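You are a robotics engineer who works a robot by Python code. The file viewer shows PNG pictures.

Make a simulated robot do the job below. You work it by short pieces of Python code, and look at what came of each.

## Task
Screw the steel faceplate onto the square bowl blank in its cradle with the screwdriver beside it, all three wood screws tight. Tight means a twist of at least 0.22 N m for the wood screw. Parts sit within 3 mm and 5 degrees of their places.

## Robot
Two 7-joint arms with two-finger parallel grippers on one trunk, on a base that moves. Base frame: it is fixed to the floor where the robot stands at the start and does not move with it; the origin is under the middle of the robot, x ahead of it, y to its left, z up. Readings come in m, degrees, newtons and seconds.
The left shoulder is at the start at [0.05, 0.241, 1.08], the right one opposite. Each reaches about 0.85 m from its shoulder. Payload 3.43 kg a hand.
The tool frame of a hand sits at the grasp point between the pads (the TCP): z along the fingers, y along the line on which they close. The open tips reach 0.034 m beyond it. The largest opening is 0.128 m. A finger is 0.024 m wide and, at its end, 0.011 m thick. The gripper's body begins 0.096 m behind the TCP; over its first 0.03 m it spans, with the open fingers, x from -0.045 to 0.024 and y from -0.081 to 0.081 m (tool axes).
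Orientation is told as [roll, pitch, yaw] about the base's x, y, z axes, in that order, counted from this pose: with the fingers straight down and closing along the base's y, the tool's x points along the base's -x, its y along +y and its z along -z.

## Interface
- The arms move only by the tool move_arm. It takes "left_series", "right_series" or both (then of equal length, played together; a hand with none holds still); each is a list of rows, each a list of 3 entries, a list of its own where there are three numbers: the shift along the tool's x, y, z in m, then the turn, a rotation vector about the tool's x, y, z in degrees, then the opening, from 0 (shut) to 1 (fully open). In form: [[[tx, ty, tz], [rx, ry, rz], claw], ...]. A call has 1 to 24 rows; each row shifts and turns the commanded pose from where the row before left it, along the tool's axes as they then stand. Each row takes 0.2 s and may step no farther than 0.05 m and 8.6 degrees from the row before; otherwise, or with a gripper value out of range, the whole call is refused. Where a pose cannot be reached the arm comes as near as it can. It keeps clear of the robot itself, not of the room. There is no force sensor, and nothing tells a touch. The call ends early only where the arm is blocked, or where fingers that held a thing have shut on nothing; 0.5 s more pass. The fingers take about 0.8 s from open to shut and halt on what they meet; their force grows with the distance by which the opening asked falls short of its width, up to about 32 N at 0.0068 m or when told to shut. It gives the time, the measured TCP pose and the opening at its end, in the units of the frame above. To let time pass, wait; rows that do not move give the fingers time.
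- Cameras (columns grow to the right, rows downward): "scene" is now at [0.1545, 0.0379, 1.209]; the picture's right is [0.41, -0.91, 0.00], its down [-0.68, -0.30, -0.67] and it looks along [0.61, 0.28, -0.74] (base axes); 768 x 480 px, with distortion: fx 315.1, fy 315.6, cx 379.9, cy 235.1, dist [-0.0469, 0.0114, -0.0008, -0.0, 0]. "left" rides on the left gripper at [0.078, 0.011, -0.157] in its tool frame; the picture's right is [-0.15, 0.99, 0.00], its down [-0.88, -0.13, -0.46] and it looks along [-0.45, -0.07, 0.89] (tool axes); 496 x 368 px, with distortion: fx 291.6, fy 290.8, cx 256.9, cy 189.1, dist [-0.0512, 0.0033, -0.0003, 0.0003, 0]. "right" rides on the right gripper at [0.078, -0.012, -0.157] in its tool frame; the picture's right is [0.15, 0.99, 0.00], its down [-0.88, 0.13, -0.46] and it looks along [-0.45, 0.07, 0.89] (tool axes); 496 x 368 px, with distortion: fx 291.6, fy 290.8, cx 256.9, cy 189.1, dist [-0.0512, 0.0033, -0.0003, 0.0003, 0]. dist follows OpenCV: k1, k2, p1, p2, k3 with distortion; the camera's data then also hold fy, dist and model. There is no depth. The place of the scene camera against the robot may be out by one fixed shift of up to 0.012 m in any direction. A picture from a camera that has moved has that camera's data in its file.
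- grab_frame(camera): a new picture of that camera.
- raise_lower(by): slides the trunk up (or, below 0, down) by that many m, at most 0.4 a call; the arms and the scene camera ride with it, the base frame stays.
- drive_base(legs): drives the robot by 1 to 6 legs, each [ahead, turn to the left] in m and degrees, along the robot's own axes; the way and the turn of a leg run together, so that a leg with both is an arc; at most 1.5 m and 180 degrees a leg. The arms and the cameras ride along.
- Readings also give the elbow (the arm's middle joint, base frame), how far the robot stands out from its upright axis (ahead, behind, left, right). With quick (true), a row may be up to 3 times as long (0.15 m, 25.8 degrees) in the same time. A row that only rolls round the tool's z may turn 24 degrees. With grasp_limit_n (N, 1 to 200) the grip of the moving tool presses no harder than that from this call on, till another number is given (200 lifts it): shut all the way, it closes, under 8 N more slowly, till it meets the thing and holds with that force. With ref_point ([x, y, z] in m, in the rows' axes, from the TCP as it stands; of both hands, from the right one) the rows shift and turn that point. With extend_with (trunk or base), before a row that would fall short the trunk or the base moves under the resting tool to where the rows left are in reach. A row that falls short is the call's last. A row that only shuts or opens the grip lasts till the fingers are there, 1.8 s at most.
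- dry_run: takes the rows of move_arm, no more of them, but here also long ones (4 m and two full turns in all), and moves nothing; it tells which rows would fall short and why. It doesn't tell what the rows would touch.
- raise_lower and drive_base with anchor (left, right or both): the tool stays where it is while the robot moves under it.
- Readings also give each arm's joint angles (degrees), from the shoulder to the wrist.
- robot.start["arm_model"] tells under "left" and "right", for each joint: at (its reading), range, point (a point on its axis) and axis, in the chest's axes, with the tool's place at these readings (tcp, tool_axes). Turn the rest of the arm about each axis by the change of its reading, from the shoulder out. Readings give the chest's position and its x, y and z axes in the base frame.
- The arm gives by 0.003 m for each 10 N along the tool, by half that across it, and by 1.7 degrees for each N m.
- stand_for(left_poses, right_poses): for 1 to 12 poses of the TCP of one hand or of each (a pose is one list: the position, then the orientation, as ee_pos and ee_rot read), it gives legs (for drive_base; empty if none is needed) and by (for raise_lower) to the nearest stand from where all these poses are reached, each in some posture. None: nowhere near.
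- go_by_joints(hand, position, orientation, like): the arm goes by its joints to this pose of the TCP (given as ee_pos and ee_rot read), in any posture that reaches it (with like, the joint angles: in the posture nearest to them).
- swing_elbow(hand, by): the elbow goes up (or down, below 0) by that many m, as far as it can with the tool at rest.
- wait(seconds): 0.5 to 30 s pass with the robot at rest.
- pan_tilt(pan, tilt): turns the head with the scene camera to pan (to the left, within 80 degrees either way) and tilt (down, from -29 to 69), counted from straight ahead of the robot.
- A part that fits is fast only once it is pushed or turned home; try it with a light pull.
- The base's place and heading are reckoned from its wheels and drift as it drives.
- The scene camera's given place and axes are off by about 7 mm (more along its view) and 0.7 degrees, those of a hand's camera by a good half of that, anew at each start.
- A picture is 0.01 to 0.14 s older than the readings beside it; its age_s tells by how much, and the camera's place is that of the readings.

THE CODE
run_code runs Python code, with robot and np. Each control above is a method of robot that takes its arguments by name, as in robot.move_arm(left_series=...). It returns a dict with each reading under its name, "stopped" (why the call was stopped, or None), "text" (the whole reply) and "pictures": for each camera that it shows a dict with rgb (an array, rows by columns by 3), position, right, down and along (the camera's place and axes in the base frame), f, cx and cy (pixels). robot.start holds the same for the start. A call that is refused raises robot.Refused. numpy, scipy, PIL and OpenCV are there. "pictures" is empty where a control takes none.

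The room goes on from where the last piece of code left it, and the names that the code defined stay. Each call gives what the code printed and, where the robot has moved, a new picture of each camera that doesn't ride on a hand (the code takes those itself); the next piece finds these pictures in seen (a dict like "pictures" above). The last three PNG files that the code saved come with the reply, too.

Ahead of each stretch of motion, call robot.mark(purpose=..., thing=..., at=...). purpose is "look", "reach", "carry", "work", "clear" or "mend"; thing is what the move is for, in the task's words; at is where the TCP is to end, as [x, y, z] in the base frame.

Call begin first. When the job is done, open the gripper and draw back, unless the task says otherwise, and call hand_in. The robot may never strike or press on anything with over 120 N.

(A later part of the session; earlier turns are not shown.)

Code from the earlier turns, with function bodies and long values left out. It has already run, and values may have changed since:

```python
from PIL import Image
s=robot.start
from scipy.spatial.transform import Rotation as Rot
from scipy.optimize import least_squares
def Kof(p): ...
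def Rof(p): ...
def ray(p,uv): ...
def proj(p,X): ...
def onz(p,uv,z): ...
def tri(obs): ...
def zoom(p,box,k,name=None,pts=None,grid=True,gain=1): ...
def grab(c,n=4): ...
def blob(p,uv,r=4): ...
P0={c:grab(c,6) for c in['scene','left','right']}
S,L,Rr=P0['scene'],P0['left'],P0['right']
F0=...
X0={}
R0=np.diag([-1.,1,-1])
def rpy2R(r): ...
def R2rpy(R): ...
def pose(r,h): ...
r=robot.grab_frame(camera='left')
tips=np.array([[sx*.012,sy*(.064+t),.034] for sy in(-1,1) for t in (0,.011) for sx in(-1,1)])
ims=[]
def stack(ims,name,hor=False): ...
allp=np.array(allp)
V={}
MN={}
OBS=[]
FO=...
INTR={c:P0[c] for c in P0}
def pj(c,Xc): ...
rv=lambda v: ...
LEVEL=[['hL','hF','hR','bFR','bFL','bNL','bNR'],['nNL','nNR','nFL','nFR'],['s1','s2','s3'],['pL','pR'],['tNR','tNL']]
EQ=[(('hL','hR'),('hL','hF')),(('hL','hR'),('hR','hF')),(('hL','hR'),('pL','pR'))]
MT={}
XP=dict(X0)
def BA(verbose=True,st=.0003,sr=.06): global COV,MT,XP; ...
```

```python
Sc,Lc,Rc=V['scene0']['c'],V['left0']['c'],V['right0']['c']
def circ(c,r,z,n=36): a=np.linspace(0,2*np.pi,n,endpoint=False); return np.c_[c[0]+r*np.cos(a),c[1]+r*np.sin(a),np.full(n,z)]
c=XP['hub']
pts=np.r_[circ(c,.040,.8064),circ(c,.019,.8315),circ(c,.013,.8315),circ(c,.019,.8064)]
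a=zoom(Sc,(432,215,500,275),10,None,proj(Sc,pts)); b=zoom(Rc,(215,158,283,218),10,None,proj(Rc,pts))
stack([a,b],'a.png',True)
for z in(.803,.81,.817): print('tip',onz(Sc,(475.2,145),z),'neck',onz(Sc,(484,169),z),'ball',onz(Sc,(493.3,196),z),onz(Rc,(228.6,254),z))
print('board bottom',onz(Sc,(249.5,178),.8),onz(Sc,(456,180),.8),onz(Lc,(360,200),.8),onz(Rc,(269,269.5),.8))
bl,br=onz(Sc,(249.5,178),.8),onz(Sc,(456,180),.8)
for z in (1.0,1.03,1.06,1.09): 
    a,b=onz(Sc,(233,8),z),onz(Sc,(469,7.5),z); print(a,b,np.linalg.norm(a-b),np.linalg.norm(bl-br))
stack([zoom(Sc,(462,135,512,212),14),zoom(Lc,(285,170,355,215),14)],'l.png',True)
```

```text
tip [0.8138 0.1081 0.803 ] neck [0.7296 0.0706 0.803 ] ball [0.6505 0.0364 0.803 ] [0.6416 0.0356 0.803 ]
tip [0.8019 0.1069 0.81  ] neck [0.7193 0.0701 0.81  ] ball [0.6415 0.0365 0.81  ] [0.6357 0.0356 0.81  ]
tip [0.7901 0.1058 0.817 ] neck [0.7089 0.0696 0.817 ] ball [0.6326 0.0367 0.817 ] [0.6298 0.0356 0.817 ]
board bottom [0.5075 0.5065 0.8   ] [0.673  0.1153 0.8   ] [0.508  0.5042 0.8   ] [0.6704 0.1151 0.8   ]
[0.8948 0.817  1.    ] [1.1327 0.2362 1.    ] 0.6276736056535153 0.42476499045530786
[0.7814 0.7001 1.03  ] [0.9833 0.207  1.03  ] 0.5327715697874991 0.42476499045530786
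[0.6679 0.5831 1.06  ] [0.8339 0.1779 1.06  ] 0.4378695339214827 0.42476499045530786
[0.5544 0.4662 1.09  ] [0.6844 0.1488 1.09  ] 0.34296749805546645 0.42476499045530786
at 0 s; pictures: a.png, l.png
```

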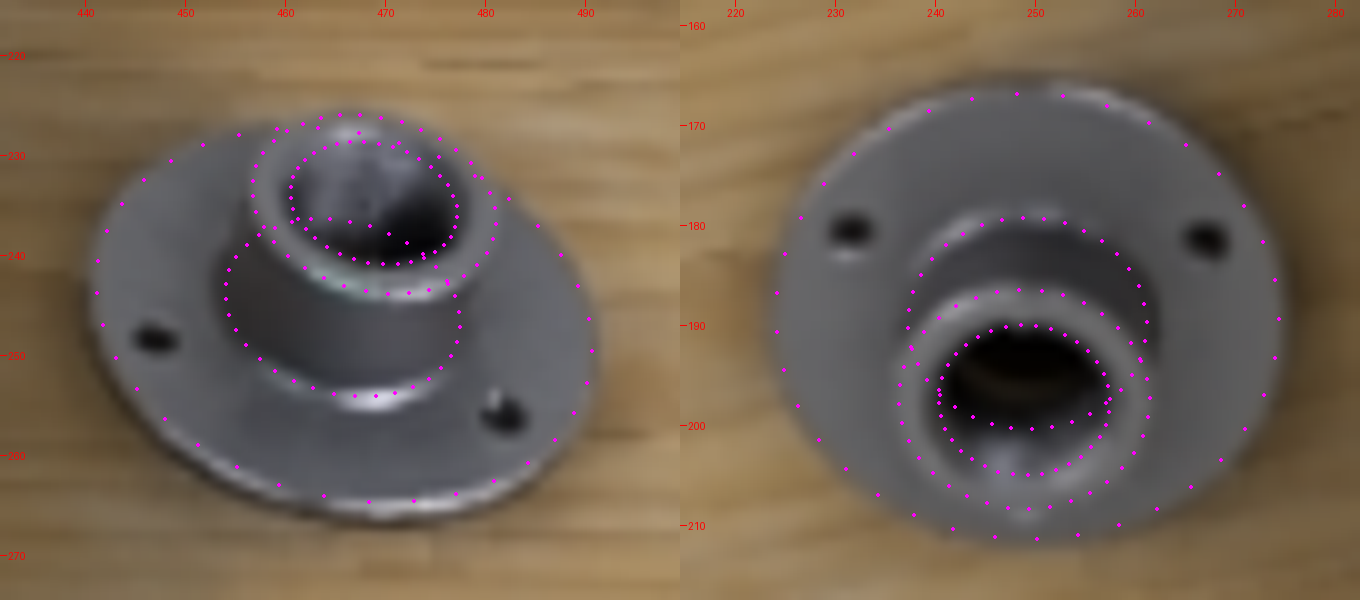

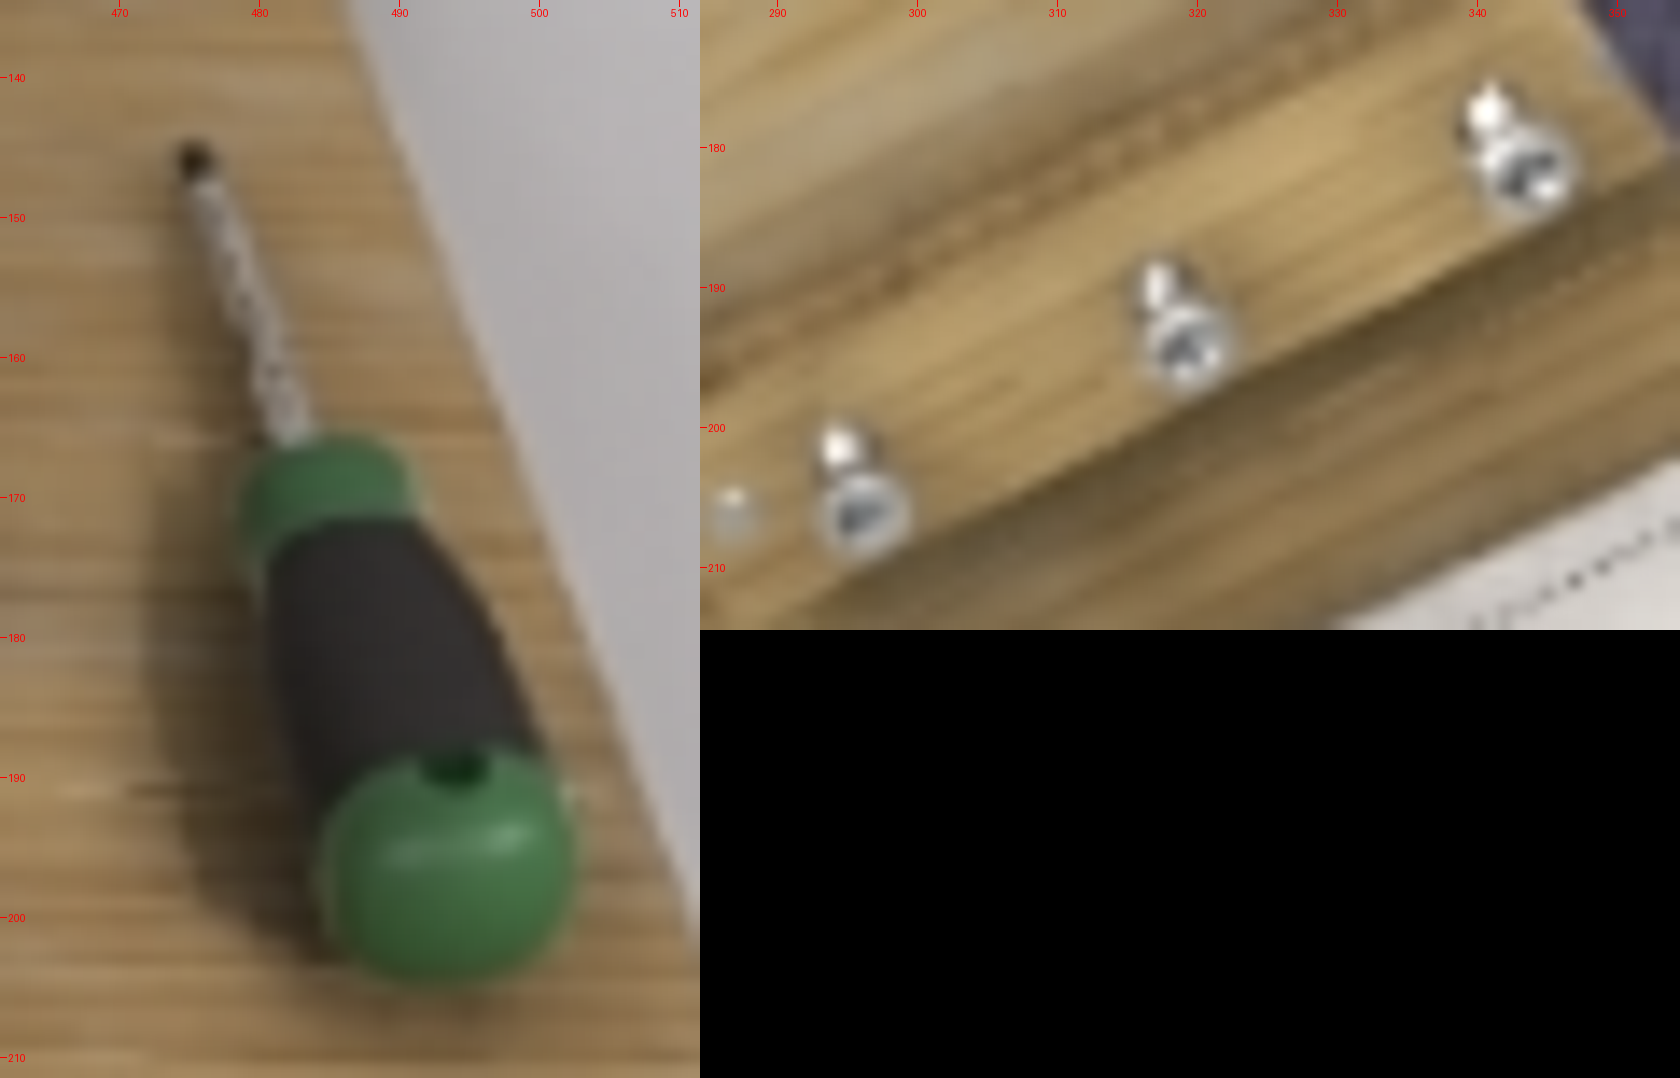

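```python
from scipy.spatial.transform import Slerp
from scipy.interpolate import PchipInterpolator
CMD={'left':[np.array([.33,.358,1.0602]),R0.copy(),1.],'right':[np.array([.3698,.0462,1.0665]),R0.copy(),1.]}
LAST=s
def Yaw(a): return rpy2R([0,0,a])
def rows_from(h,poses):
    t,R,_=CMD[h];rows=[]
    for p,Q,o in poses:
        rows.append([[float(x) for x in np.round(R.T@(np.array(p)-t),7)],[float(x) for x in np.round(Rot.from_matrix(R.T@Q).as_rotvec(degrees=True),5)],float(np.clip(o,0,1))]);t,R=np.array(p),Q
    return rows
def plan(h,wps,n=None,v=.04,w=8.,start=None,ease=True):
    """smooth path through waypoints (pos,R,opening); None keeps the previous"""
    W=[list(start or CMD[h])]
    for q in wps: W.append([W[-1][i] if q[i] is None else q[i] for i in range(3)])
    Pp=np.array([q[0] for q in W],float);Rs=Rot.from_matrix([q[1] for q in W]);O=[q[2] for q in W]
    d=[max(np.linalg.norm(Pp[i+1]-Pp[i])/v,np.degrees((Rs[i].inv()*Rs[i+1]).magnitude())/w,.3) for i in range(len(W)-1)]
    T=np.r_[0,np.cumsum(d)];fp=PchipInterpolator(T,Pp);sl=Slerp(T,Rs)
    m=n or max(1,int(np.ceil(T[-1]+(1 if ease else 0))))
    while True:
        sp=np.ones(m)
        if ease and m>=3: sp[0]=.55;sp[-1]=.45
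        u=np.minimum(np.cumsum(sp)/sp.sum()*T[-1],T[-1])
        ps=[(fp(x),sl(x).as_matrix(),float(np.interp(x,T,O))) for x in u]
        q=[W[0]]+ps
        if all(np.linalg.norm(q[i+1][0]-q[i][0])<.0495 and np.degrees(Rot.from_matrix(q[i][1].T@q[i+1][1]).magnitude())<8.55 for i in range(m)): return ps
        m+=1
def status(r,hs=('left','right')):
    for h in hs:
        t,R=pose(r,h); print(h,'pos',t,'rot',r[h+'_ee_rot'],'err mm',((t-CMD[h][0])*1e3).round(1),'deg',Rot.from_matrix(R@CMD[h][1].T).as_rotvec(degrees=True).round(2),'open',r[h+'_opening'],'q',r[h+'_joint angles'])
    print('clock',r['clock'],'stopped',r['stopped'],'chest',r['chest position'])
def go(left=None,right=None,quiet=False,**kw):
    global LAST
    d={h:list(p) for h,p in(('left',left),('right',right)) if p}
    n=max(len(p) for p in d.values())
    for h in d: d[h]+= [d[h][-1]]*(n-len(d[h]))
    for i in range(0,n,24):
        r=robot.move_arm(**{h+'_series':rows_from(h,p[i:i+24]) for h,p in d.items()},**kw)
        for h,p in d.items(): e=p[i:i+24][-1]; CMD[h]=[np.array(e[0]),e[1],e[2]]
        LAST=r
        if r['stopped']: print(r['text']);break
    if not quiet: status(r,d.keys())
    return r
def dry(left=None,right=None):
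    d={h:list(p) for h,p in(('left',left),('right',right)) if p}
    n=max(len(p) for p in d.values())
    for h in d: d[h]+= [d[h][-1]]*(n-len(d[h]))
    r=robot.dry_run(**{h+'_series':rows_from(h,p) for h,p in d.items()}); print(r['text']); return r
def mark(p,t,a): robot.mark(purpose=p,thing=t,at=[float(x) for x in a])
tg=np.array([.5044,.0548,.905])
mark('reach','steel faceplate',[.5044,.0548,.844])
pr=plan('right',[(tg+[-.02,0,.05],Yaw(6.8),.6),(tg,None,.55)])
dry(right=pr)
r=go(right=pr); print(r['text'])
p=grab('right');t,R=pose(r,'right');print((p['position']-t)@R,(R.T@Rof(p)).T)
zoom(p,(0,0,496,368),3,'r.png')
```

```text
every row is in reach
right pos [0.5049 0.0541 0.9035] rot [0.1, 0.1, 6.8] err mm [ 0.5 -0.7 -1.5] deg [ 0.09  0.11 -0.  ] open 0.072 q [98.7, -2.8, -91.9, 60.9, -81.2, 92.2, -123.0]
clock 1.9 stopped None chest [0.0009, 0.0005, 1.0794]
clock: 1.9
left_ee_pos: [0.3299, 0.3579, 1.0602]
left_ee_rot: [0.0, -0.1, -0.1]
left_opening: 0.1281
left_joint angles: [1.2, 123.8, 21.2, 112.4, 129.6, -94.7, 30.3]
left_elbow: [0.0661, 0.4952, 1.2597]
right_ee_pos: [0.5049, 0.0541, 0.9035]
right_ee_rot: [0.1, 0.1, 6.8]
right_opening: 0.072
right_joint angles: [98.7, -2.8, -91.9, 60.9, -81.2, 92.2, -123.0]
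right_elbow: [0.3577, -0.2059, 1.127]
right joints allow a turn about the tool's z of: [300.0, -50.0]
trunk travel left (down, up): [-0.251, 0.15]
robot x, y, heading: [-0.0022, 0.0004, -0.1]
stands out: [0.552, 0.28, 0.569, 0.294]
chest position: [0.0009, 0.0005, 1.0794]
chest axes: [[1.0, 0.0, 0.0], [0.0, 1.0, 0.0], [0.0, 0.0, 1.0]]
head pan, tilt: [24.2, 47.7]
[ 0.0769 -0.0112 -0.1568] [[ 0.1443  0.9895  0.0007]
 [-0.8806  0.1288 -0.4559]
 [-0.4513  0.0652  0.89  ]]
at 2 s; pictures: scene, r.png
```

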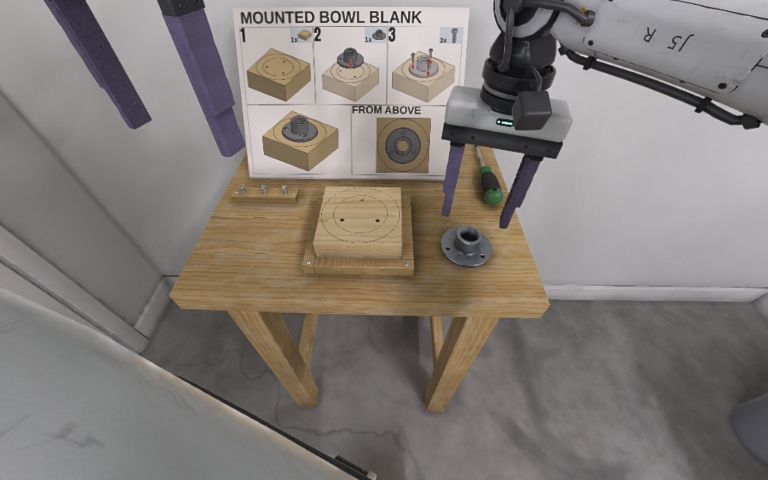

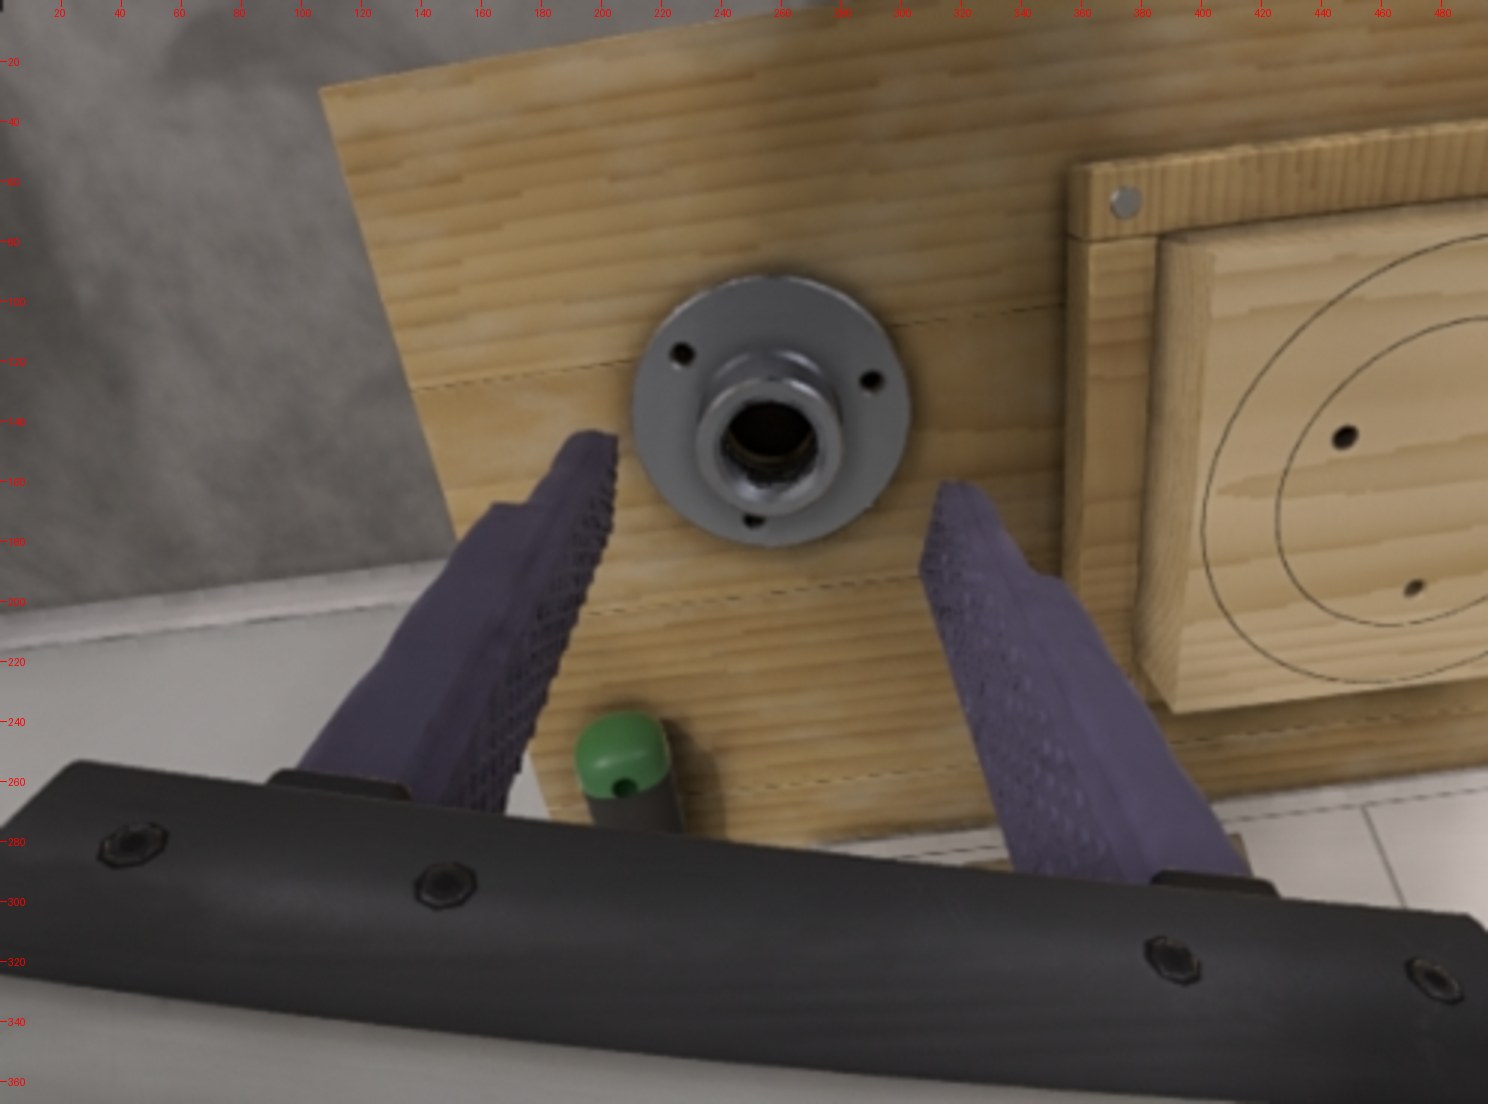

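```python
LOG=[]
def fk(r,h):
    m=s['arm_model'][h];q=np.array(r[h+'_joint angles'])-m['at'];R=np.eye(3);t=np.zeros(3)
    for a,p,d in zip(m['axis'],m['point'],q):
        a=np.array(a)/np.linalg.norm(a);Q=rv(a*d);p=np.array(p);t=t+R@(p-Q@p);R=R@Q
    return t+R@np.array(m['tcp'])+[0,0,1.08],R@np.array(m['tool_axes']).T
def snap(h,name=None,n=4,show=True):
    p=grab(h,n);t,R=pose(LAST,h)
    Rc_=Rof(p)@MN[h][1].T; tc=p['position']-Rc_@MN[h][0]
    tf,Rf=fk(LAST,h)
    e=lambda a,B:np.r_[(a-CMD[h][0])*1e3,Rot.from_matrix(B@CMD[h][1].T).as_rotvec(degrees=True)].round(2)
    LOG.append((h,e(t,R),e(tc,Rc_),e(tf,Rf)))
    if show: print(h,'ee',LOG[-1][1],'cam',LOG[-1][2],'fk',LOG[-1][3])
    v=dict(cam=h,t=(t+tc)/2,R=Rot.from_matrix([R,Rc_]).mean().as_matrix(),pic=p,ee=(t,R),camp=(tc,Rc_),fk=(tf,Rf),cmd=(CMD[h][0].copy(),CMD[h][1].copy()))
    v['c']=corr(v)
    if name: V[name]=v
    return v
def corr(v,T=None):
    t,R=T or (v['t'],v['R']);p=dict(v['pic']);M=MT[v['cam']];p['position']=t+R@M[0];p['right'],p['down'],p['along']=(R@M[1]).T;return p
def intool(v): return corr(v,(np.zeros(3),np.eye(3)))
v=snap('right','right1'); vl=snap('left')
print(grab('scene',1)['position'])
p=v['c']
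for k in['pL','pR','hub','hR','hF','nNR','bFR','bNR','sdhole','tNR']: print(k,proj(p,XP[k]))
zoom(p,(200,85,315,190),10,'r.png',proj(p,[XP[k] for k in XP]))
zoom(p,(350,50,496,245),6,'l.png',proj(p,[XP[k] for k in XP]))
zoom(grab('scene'),(380,20,470,180),8,'a.png')
```

```text
right ee [ 0.5  -0.7  -1.5   0.09  0.11 -0.  ] cam [ 1.29 -0.04 -1.78 -0.02  0.05 -0.17] fk [ 0.94 -0.69 -0.46  0.03  0.07 -0.07]
left ee [-0.1 -0.1  0.  -0.  -0.1 -0.1] cam [-0.15 -0.08  0.02  0.01 -0.12 -0.1 ] fk [ 0.44 -0.18  0.54  0.01 -0.14  0.01]
[0.1544 0.038  1.2084]
pL [292.0755 126.3674]
pR [228.6059 117.0368]
hub [257.9461 148.6695]
hR [450.0691 145.8614]
hF [472.9086 196.6222]
nNR [377.0222  67.3938]
bFR [392.0225 238.2503]
bNR [407.0105  85.5359]
sdhole [208.6881 262.6847]
tNR [109.2247  27.3559]
at 2 s; pictures: r.png, l.png, a.png
```

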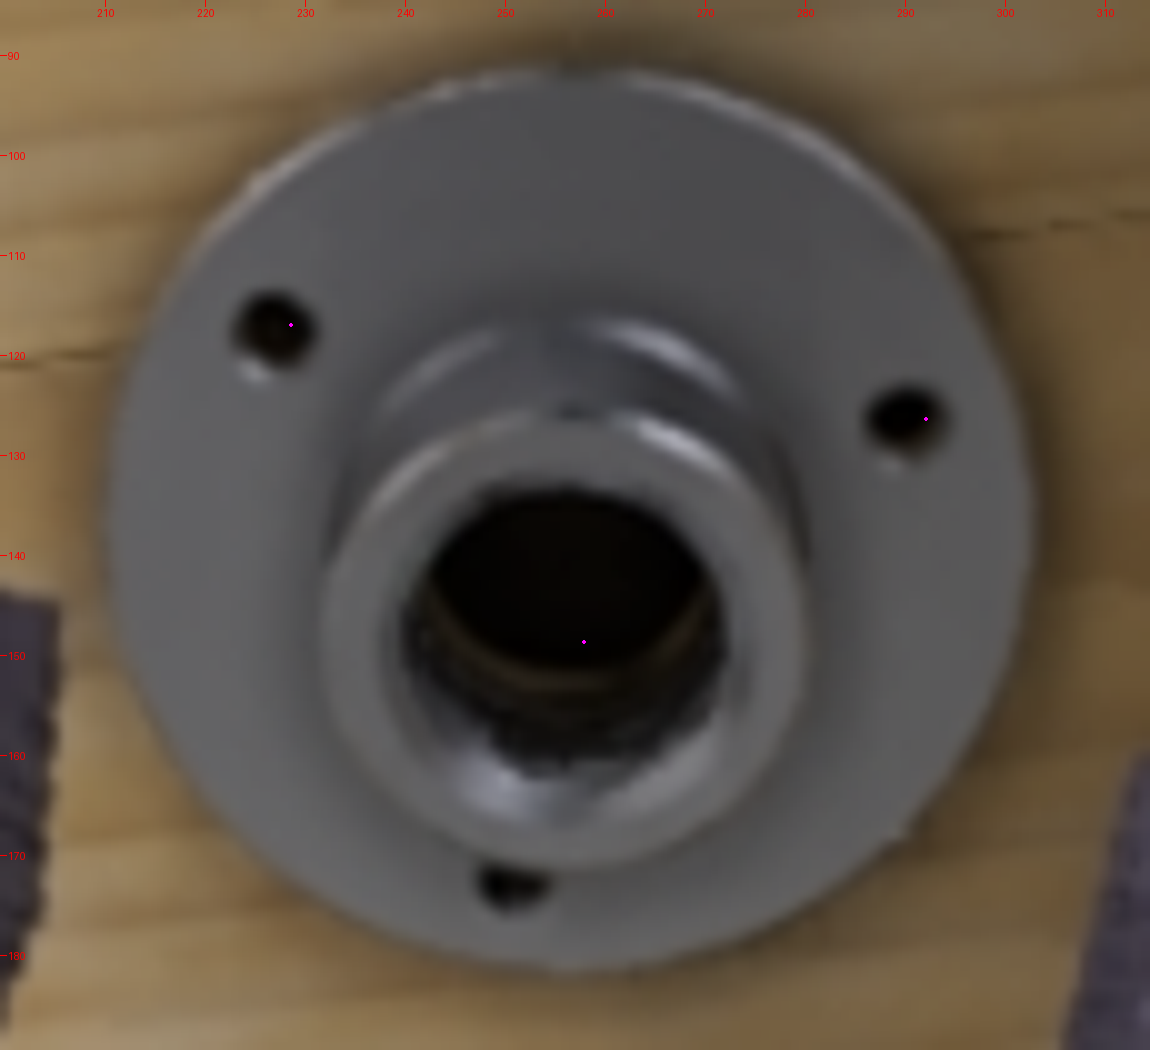

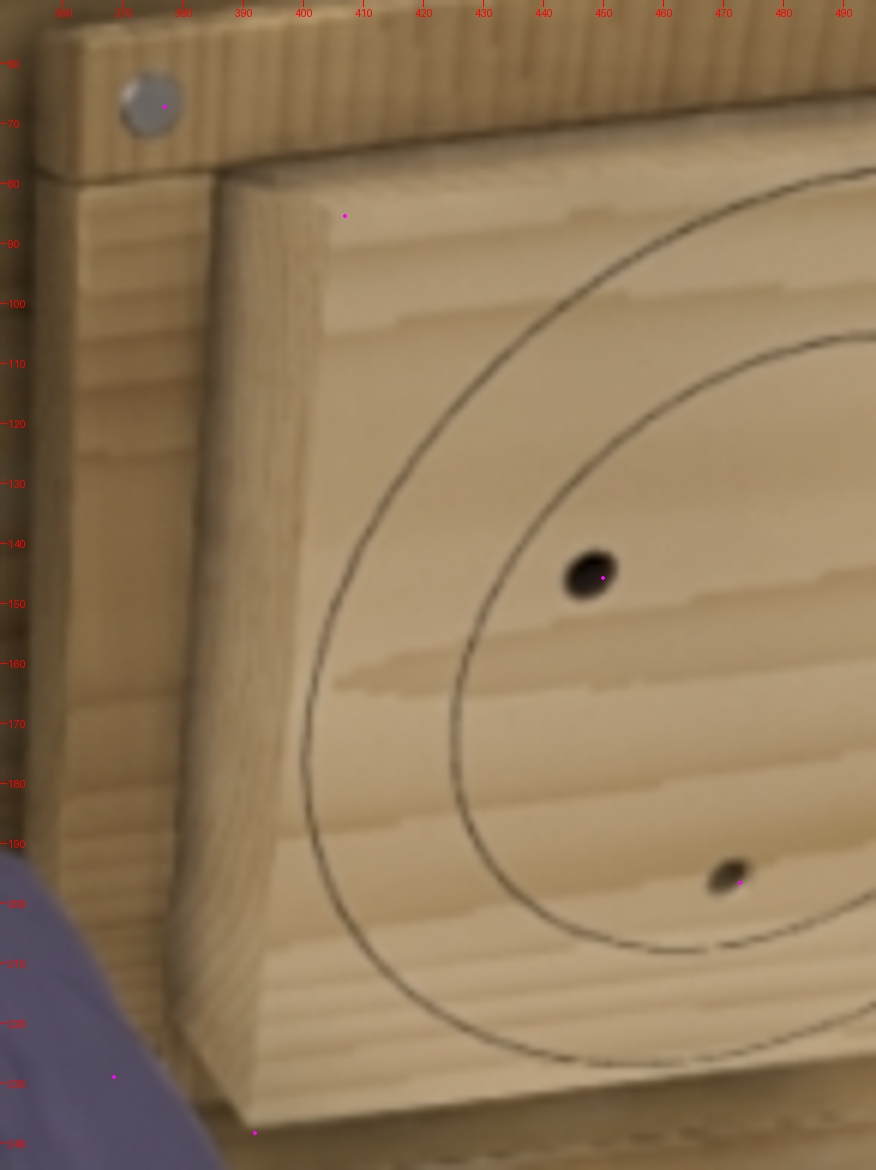

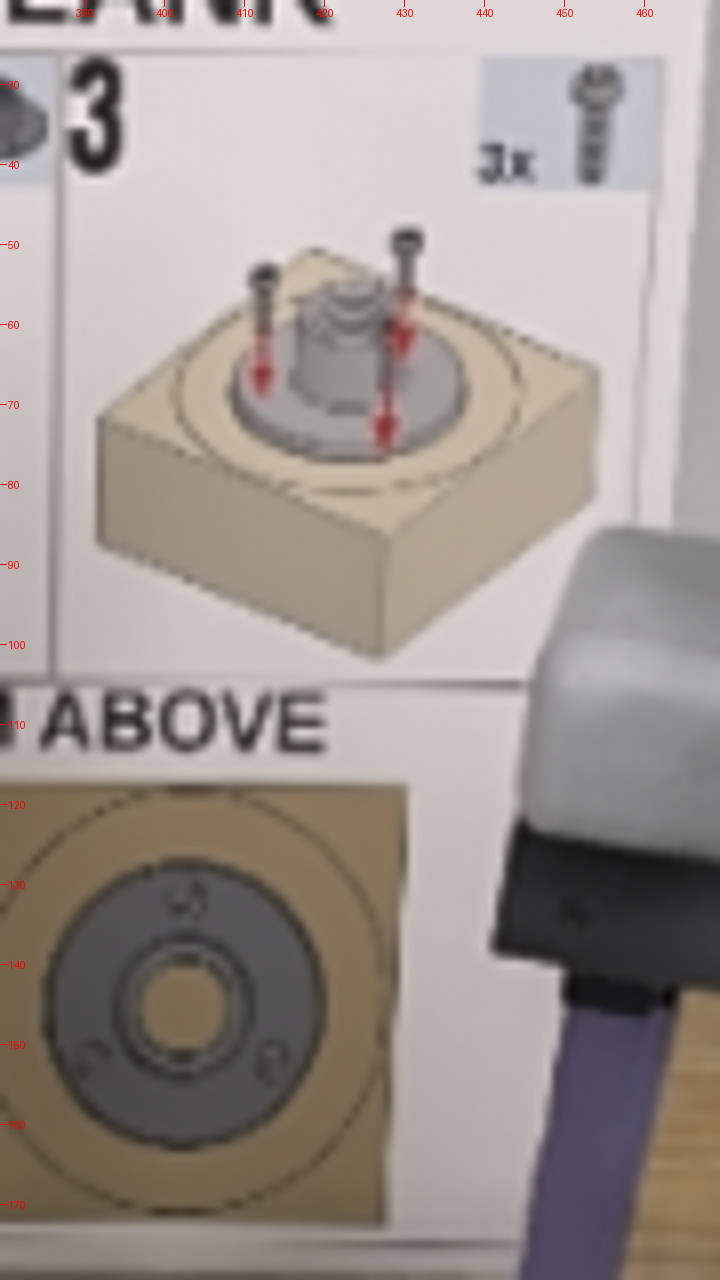

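```python
def addobs(v,d,sg=.35):
    for k,uv in d.items():
        OBS.append((v,k,np.array(uv[:2],float),uv[2] if len(uv)>2 else sg))
addobs('right1',dict(pL=(290.2,126.8),pR=(226.8,117.6),hub=(256.1,148.4,.5),hR=blob(p,(448,145),7),hF=blob(p,(471,195.5),6),nNR=(374.8,67),bFR=(390.8,237.5,.6),bNR=(404.5,84.3,.8),sdhole=(207.5,262,.6),tNR=(106,29,2)))
so=BA(st=.0005,sr=.08)
```

```text
scene0 bNR [-0.0548  1.2915]
scene0 right0 1 -1 [ 0.1533 -1.3047]
cost 24.42533971399174 n 111 finger [0.0115 0.0648 0.0339]
scene [-9.48 12.07  2.57 -0.16 -0.27  0.1 ] [1.14 1.2  1.   0.18 0.15 0.12]
left [ 2.71 -1.23 -1.04  0.21 -0.17  0.38] [0.79 0.7  0.92 0.17 0.19 0.12]
right [-0.3  -2.56  3.53 -0.07  0.1   0.01] [0.59 0.66 0.89 0.16 0.14 0.1 ]
bFL [0.4969 0.309  0.8492] [1.2 1.  1.1]
bFR [0.5473 0.1887 0.8492] [0.9 0.7 1.1]
bNL [0.3768 0.2589 0.8492] [0.8 0.8 1.1]
bNR [0.4271 0.1384 0.8492] [0.7 0.6 1.1]
hF [0.4911 0.2358 0.8491] [0.7 0.6 1.1]
hL [0.4363 0.243  0.8493] [0.7 0.6 1.1]
hR [0.4575 0.1918 0.8492] [0.7 0.5 1.1]
hub [0.5051 0.0539 0.8299] [1.2 0.6 2.5]
nFL [0.5016 0.3218 0.8186] [1.  0.8 1.2]
nFR [0.5605 0.1831 0.8187] [1.1 0.7 1.3]
nNL [0.3633 0.2639 0.8187] [0.7 0.7 1.2]
nNR [0.4214 0.1255 0.8187] [0.6 0.5 1.2]
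pL [0.4865 0.0798 0.8043] [0.8 0.5 1.6]
pR [0.493  0.0246 0.8043] [0.8 0.6 1.6]
rn [0.493  0.3832 0.8123] [1.4 1.3 2.1]
s1 [0.4872 0.3971 0.8265] [1.2 1.2 1.6]
s2 [0.4716 0.4339 0.8265] [1.2 1.3 1.6]
s3 [0.4563 0.4709 0.8265] [1.3 1.4 1.6]
sdball [0.6267 0.0352 0.821 ] [5.7 1.  5.6]
sdhole [0.6317 0.0379 0.8321] [4.8 0.8 5.1]
tNL [0.2353 0.4323 0.798 ] [2.  2.7 3.6]
tNR [ 0.4494 -0.0839  0.798 ] [1.6 2.1 3.6]
at 2 s; pictures: none, as the robot has not moved
```

```python
print(V['right1']['T'][0]-CMD['right'][0])
g=np.array([.5047,.0545,.844])
pr=plan('right',[(g,Yaw(6.8),.42)],n=4)
pr+=[(g,Yaw(6.8),0.)]
r=go(right=pr)
v=snap('right','right2');p=v['c']
zoom(p,(0,0,496,368),3,'r.png',proj(p,[XP[k] for k in XP]))
zoom(p,(185,90,325,215),9,'l.png',proj(p,[XP[k] for k in XP]))
```

```text
[ 0.001   0.     -0.0015]
right pos [0.5067 0.0523 0.8437] rot [0.1, 0.1, 6.8] err mm [ 2.  -2.2 -0.3] deg [ 0.09  0.11 -0.  ] open 0.0398 q [93.1, -2.2, -95.2, 62.4, -84.7, 86.7, -122.4]
clock 4.0 stopped None chest [0.0009, 0.0005, 1.0794]
right ee [ 2.   -2.2  -0.3   0.09  0.11 -0.  ] cam [ 1.8  -1.96 -1.11  0.    0.08 -0.15] fk [ 1.57 -2.15 -0.43  0.06  0.06 -0.09]
at 4 s; pictures: scene, r.png, l.png
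```

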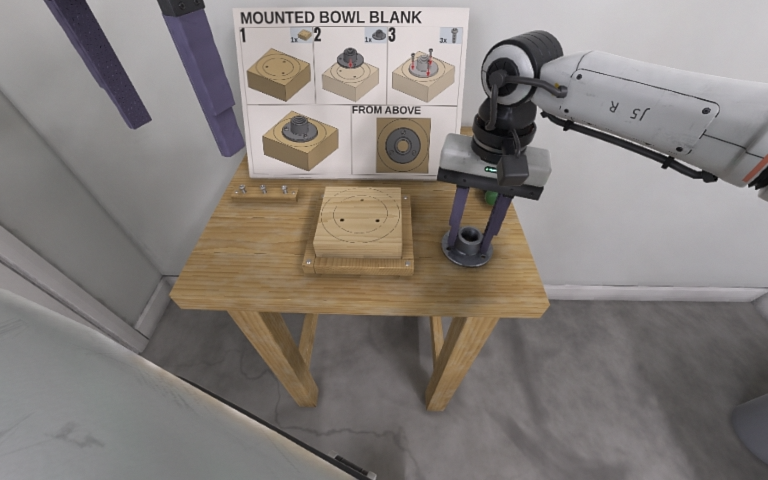

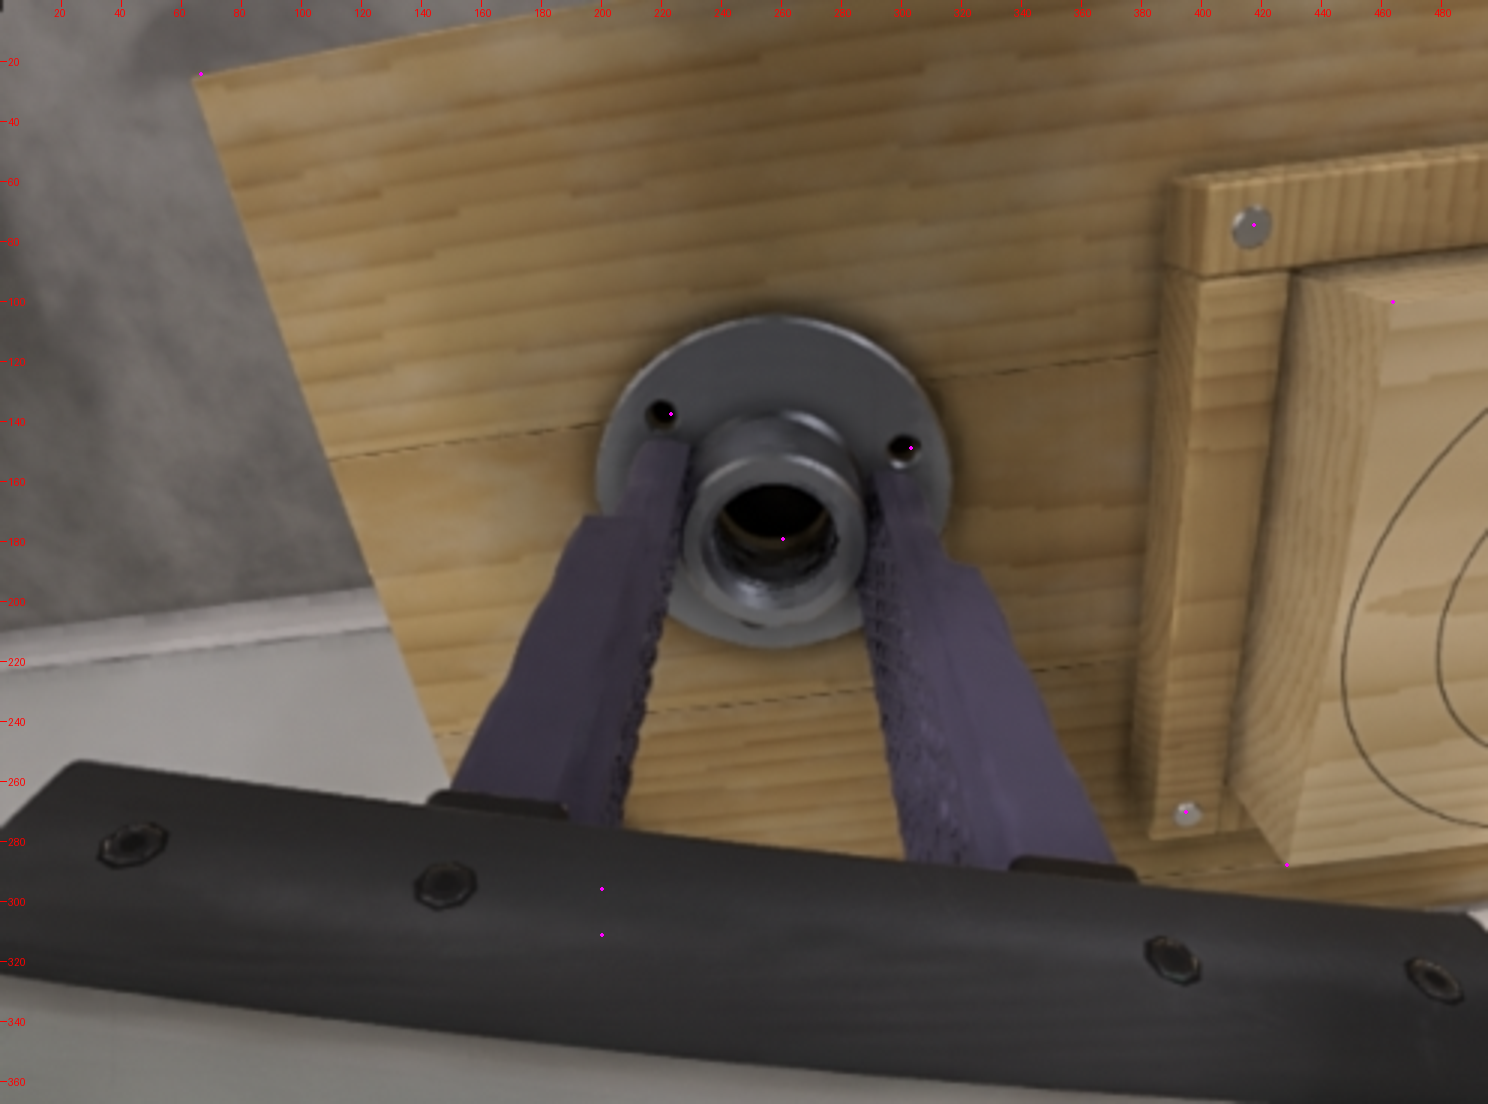

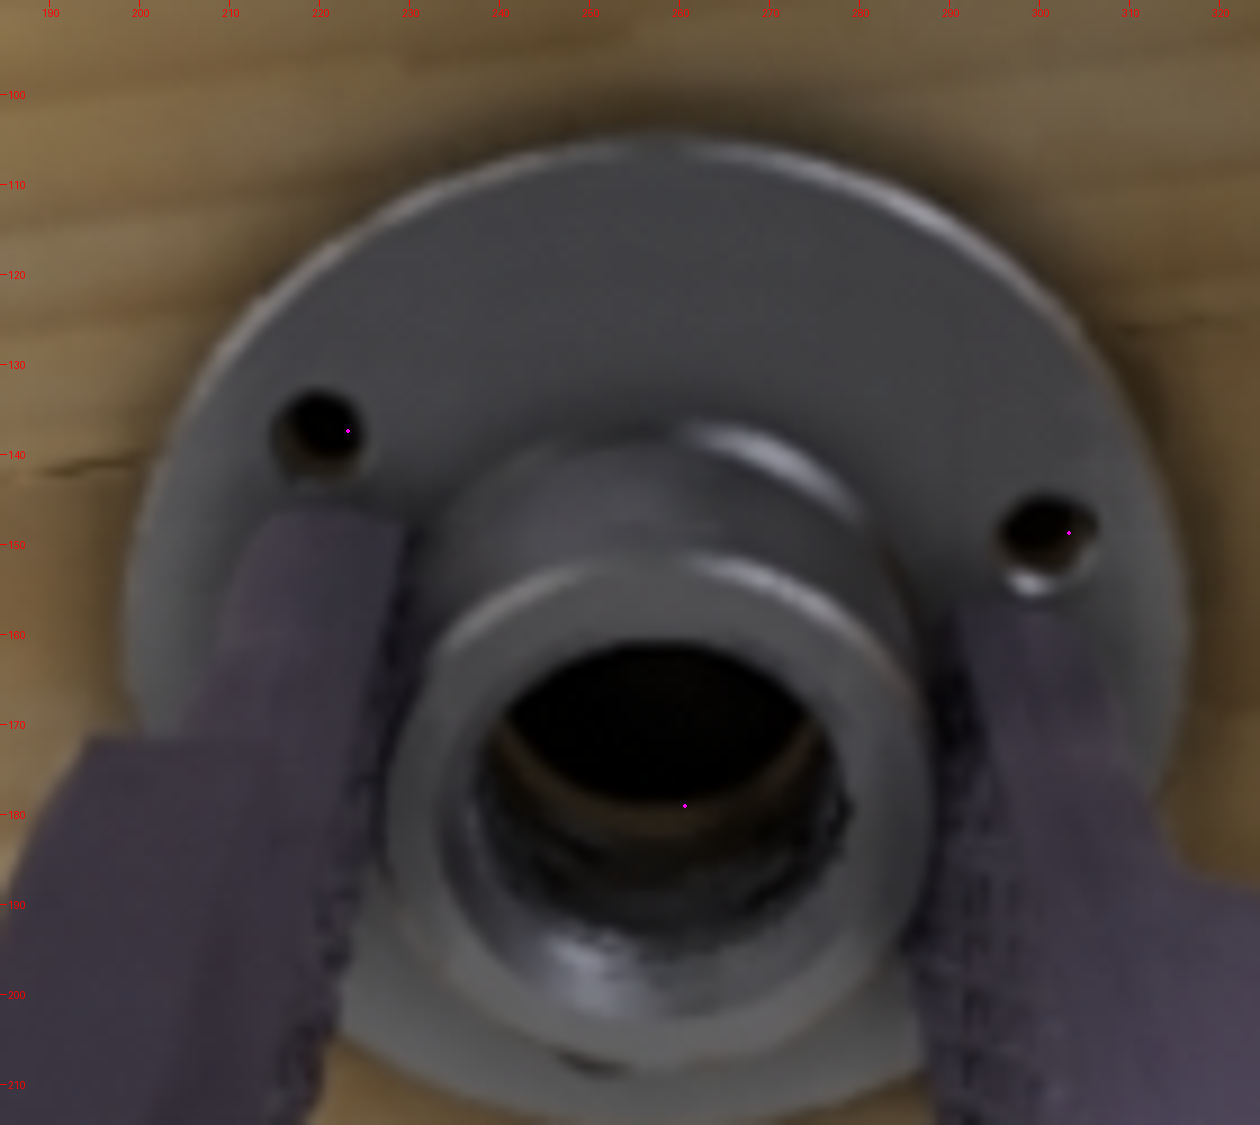

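```python
addobs('right2',dict(nNR=(416.6,75.2),nFR=(395.3,270.7),bFR=(428.7,288.3,.7),tNR=(63.5,25.5,2)))
so=BA(False,st=.0005,sr=.08)
Cb=np.mean([XP[k] for k in('hL','hR','hF')],0);print(Cb)
g=np.array([Cb[0]+.0005,Cb[1],.906])
mark('carry','steel faceplate',[g[0],g[1],.8935])
pr=plan('right',[([.503,.06,.90],Yaw(8),0),([.485,.135,.925],Yaw(16),0),(g+[.002,-.008,.01],Yaw(22.5),0),(g,Yaw(22.5),0)],v=.035)
r=go(right=pr)
v=snap('right','right3');p=v['c']
zoom(p,(0,0,496,368),3,'r.png',proj(p,[XP[k] for k in XP]))
zoom(p,(130,30,390,250),6,'l.png',proj(p,[XP[k] for k in XP]))
```

```text
[0.4618 0.2234 0.8493]
right pos [0.4877 0.1278 0.9215] rot [-0.2, 0.1, 15.5] err mm [ 25.4 -95.6  15.5] deg [-0.22  0.03 -7.  ] open 0.0398 q [100.3, -17.8, -90.2, 44.8, -80.8, 94.8, -132.6]
clock 5.5 stopped None chest [0.0013, 0.0003, 1.0794]
right ee [ 25.44 -95.62  15.5   -0.22   0.03  -7.  ] cam [ 27.43 -92.35  16.4   -0.3   -0.15  -6.93] fk [ 25.58 -94.56  16.75  -0.25  -0.01  -6.95]
at 5 s; pictures: scene, r.png, l.png
```

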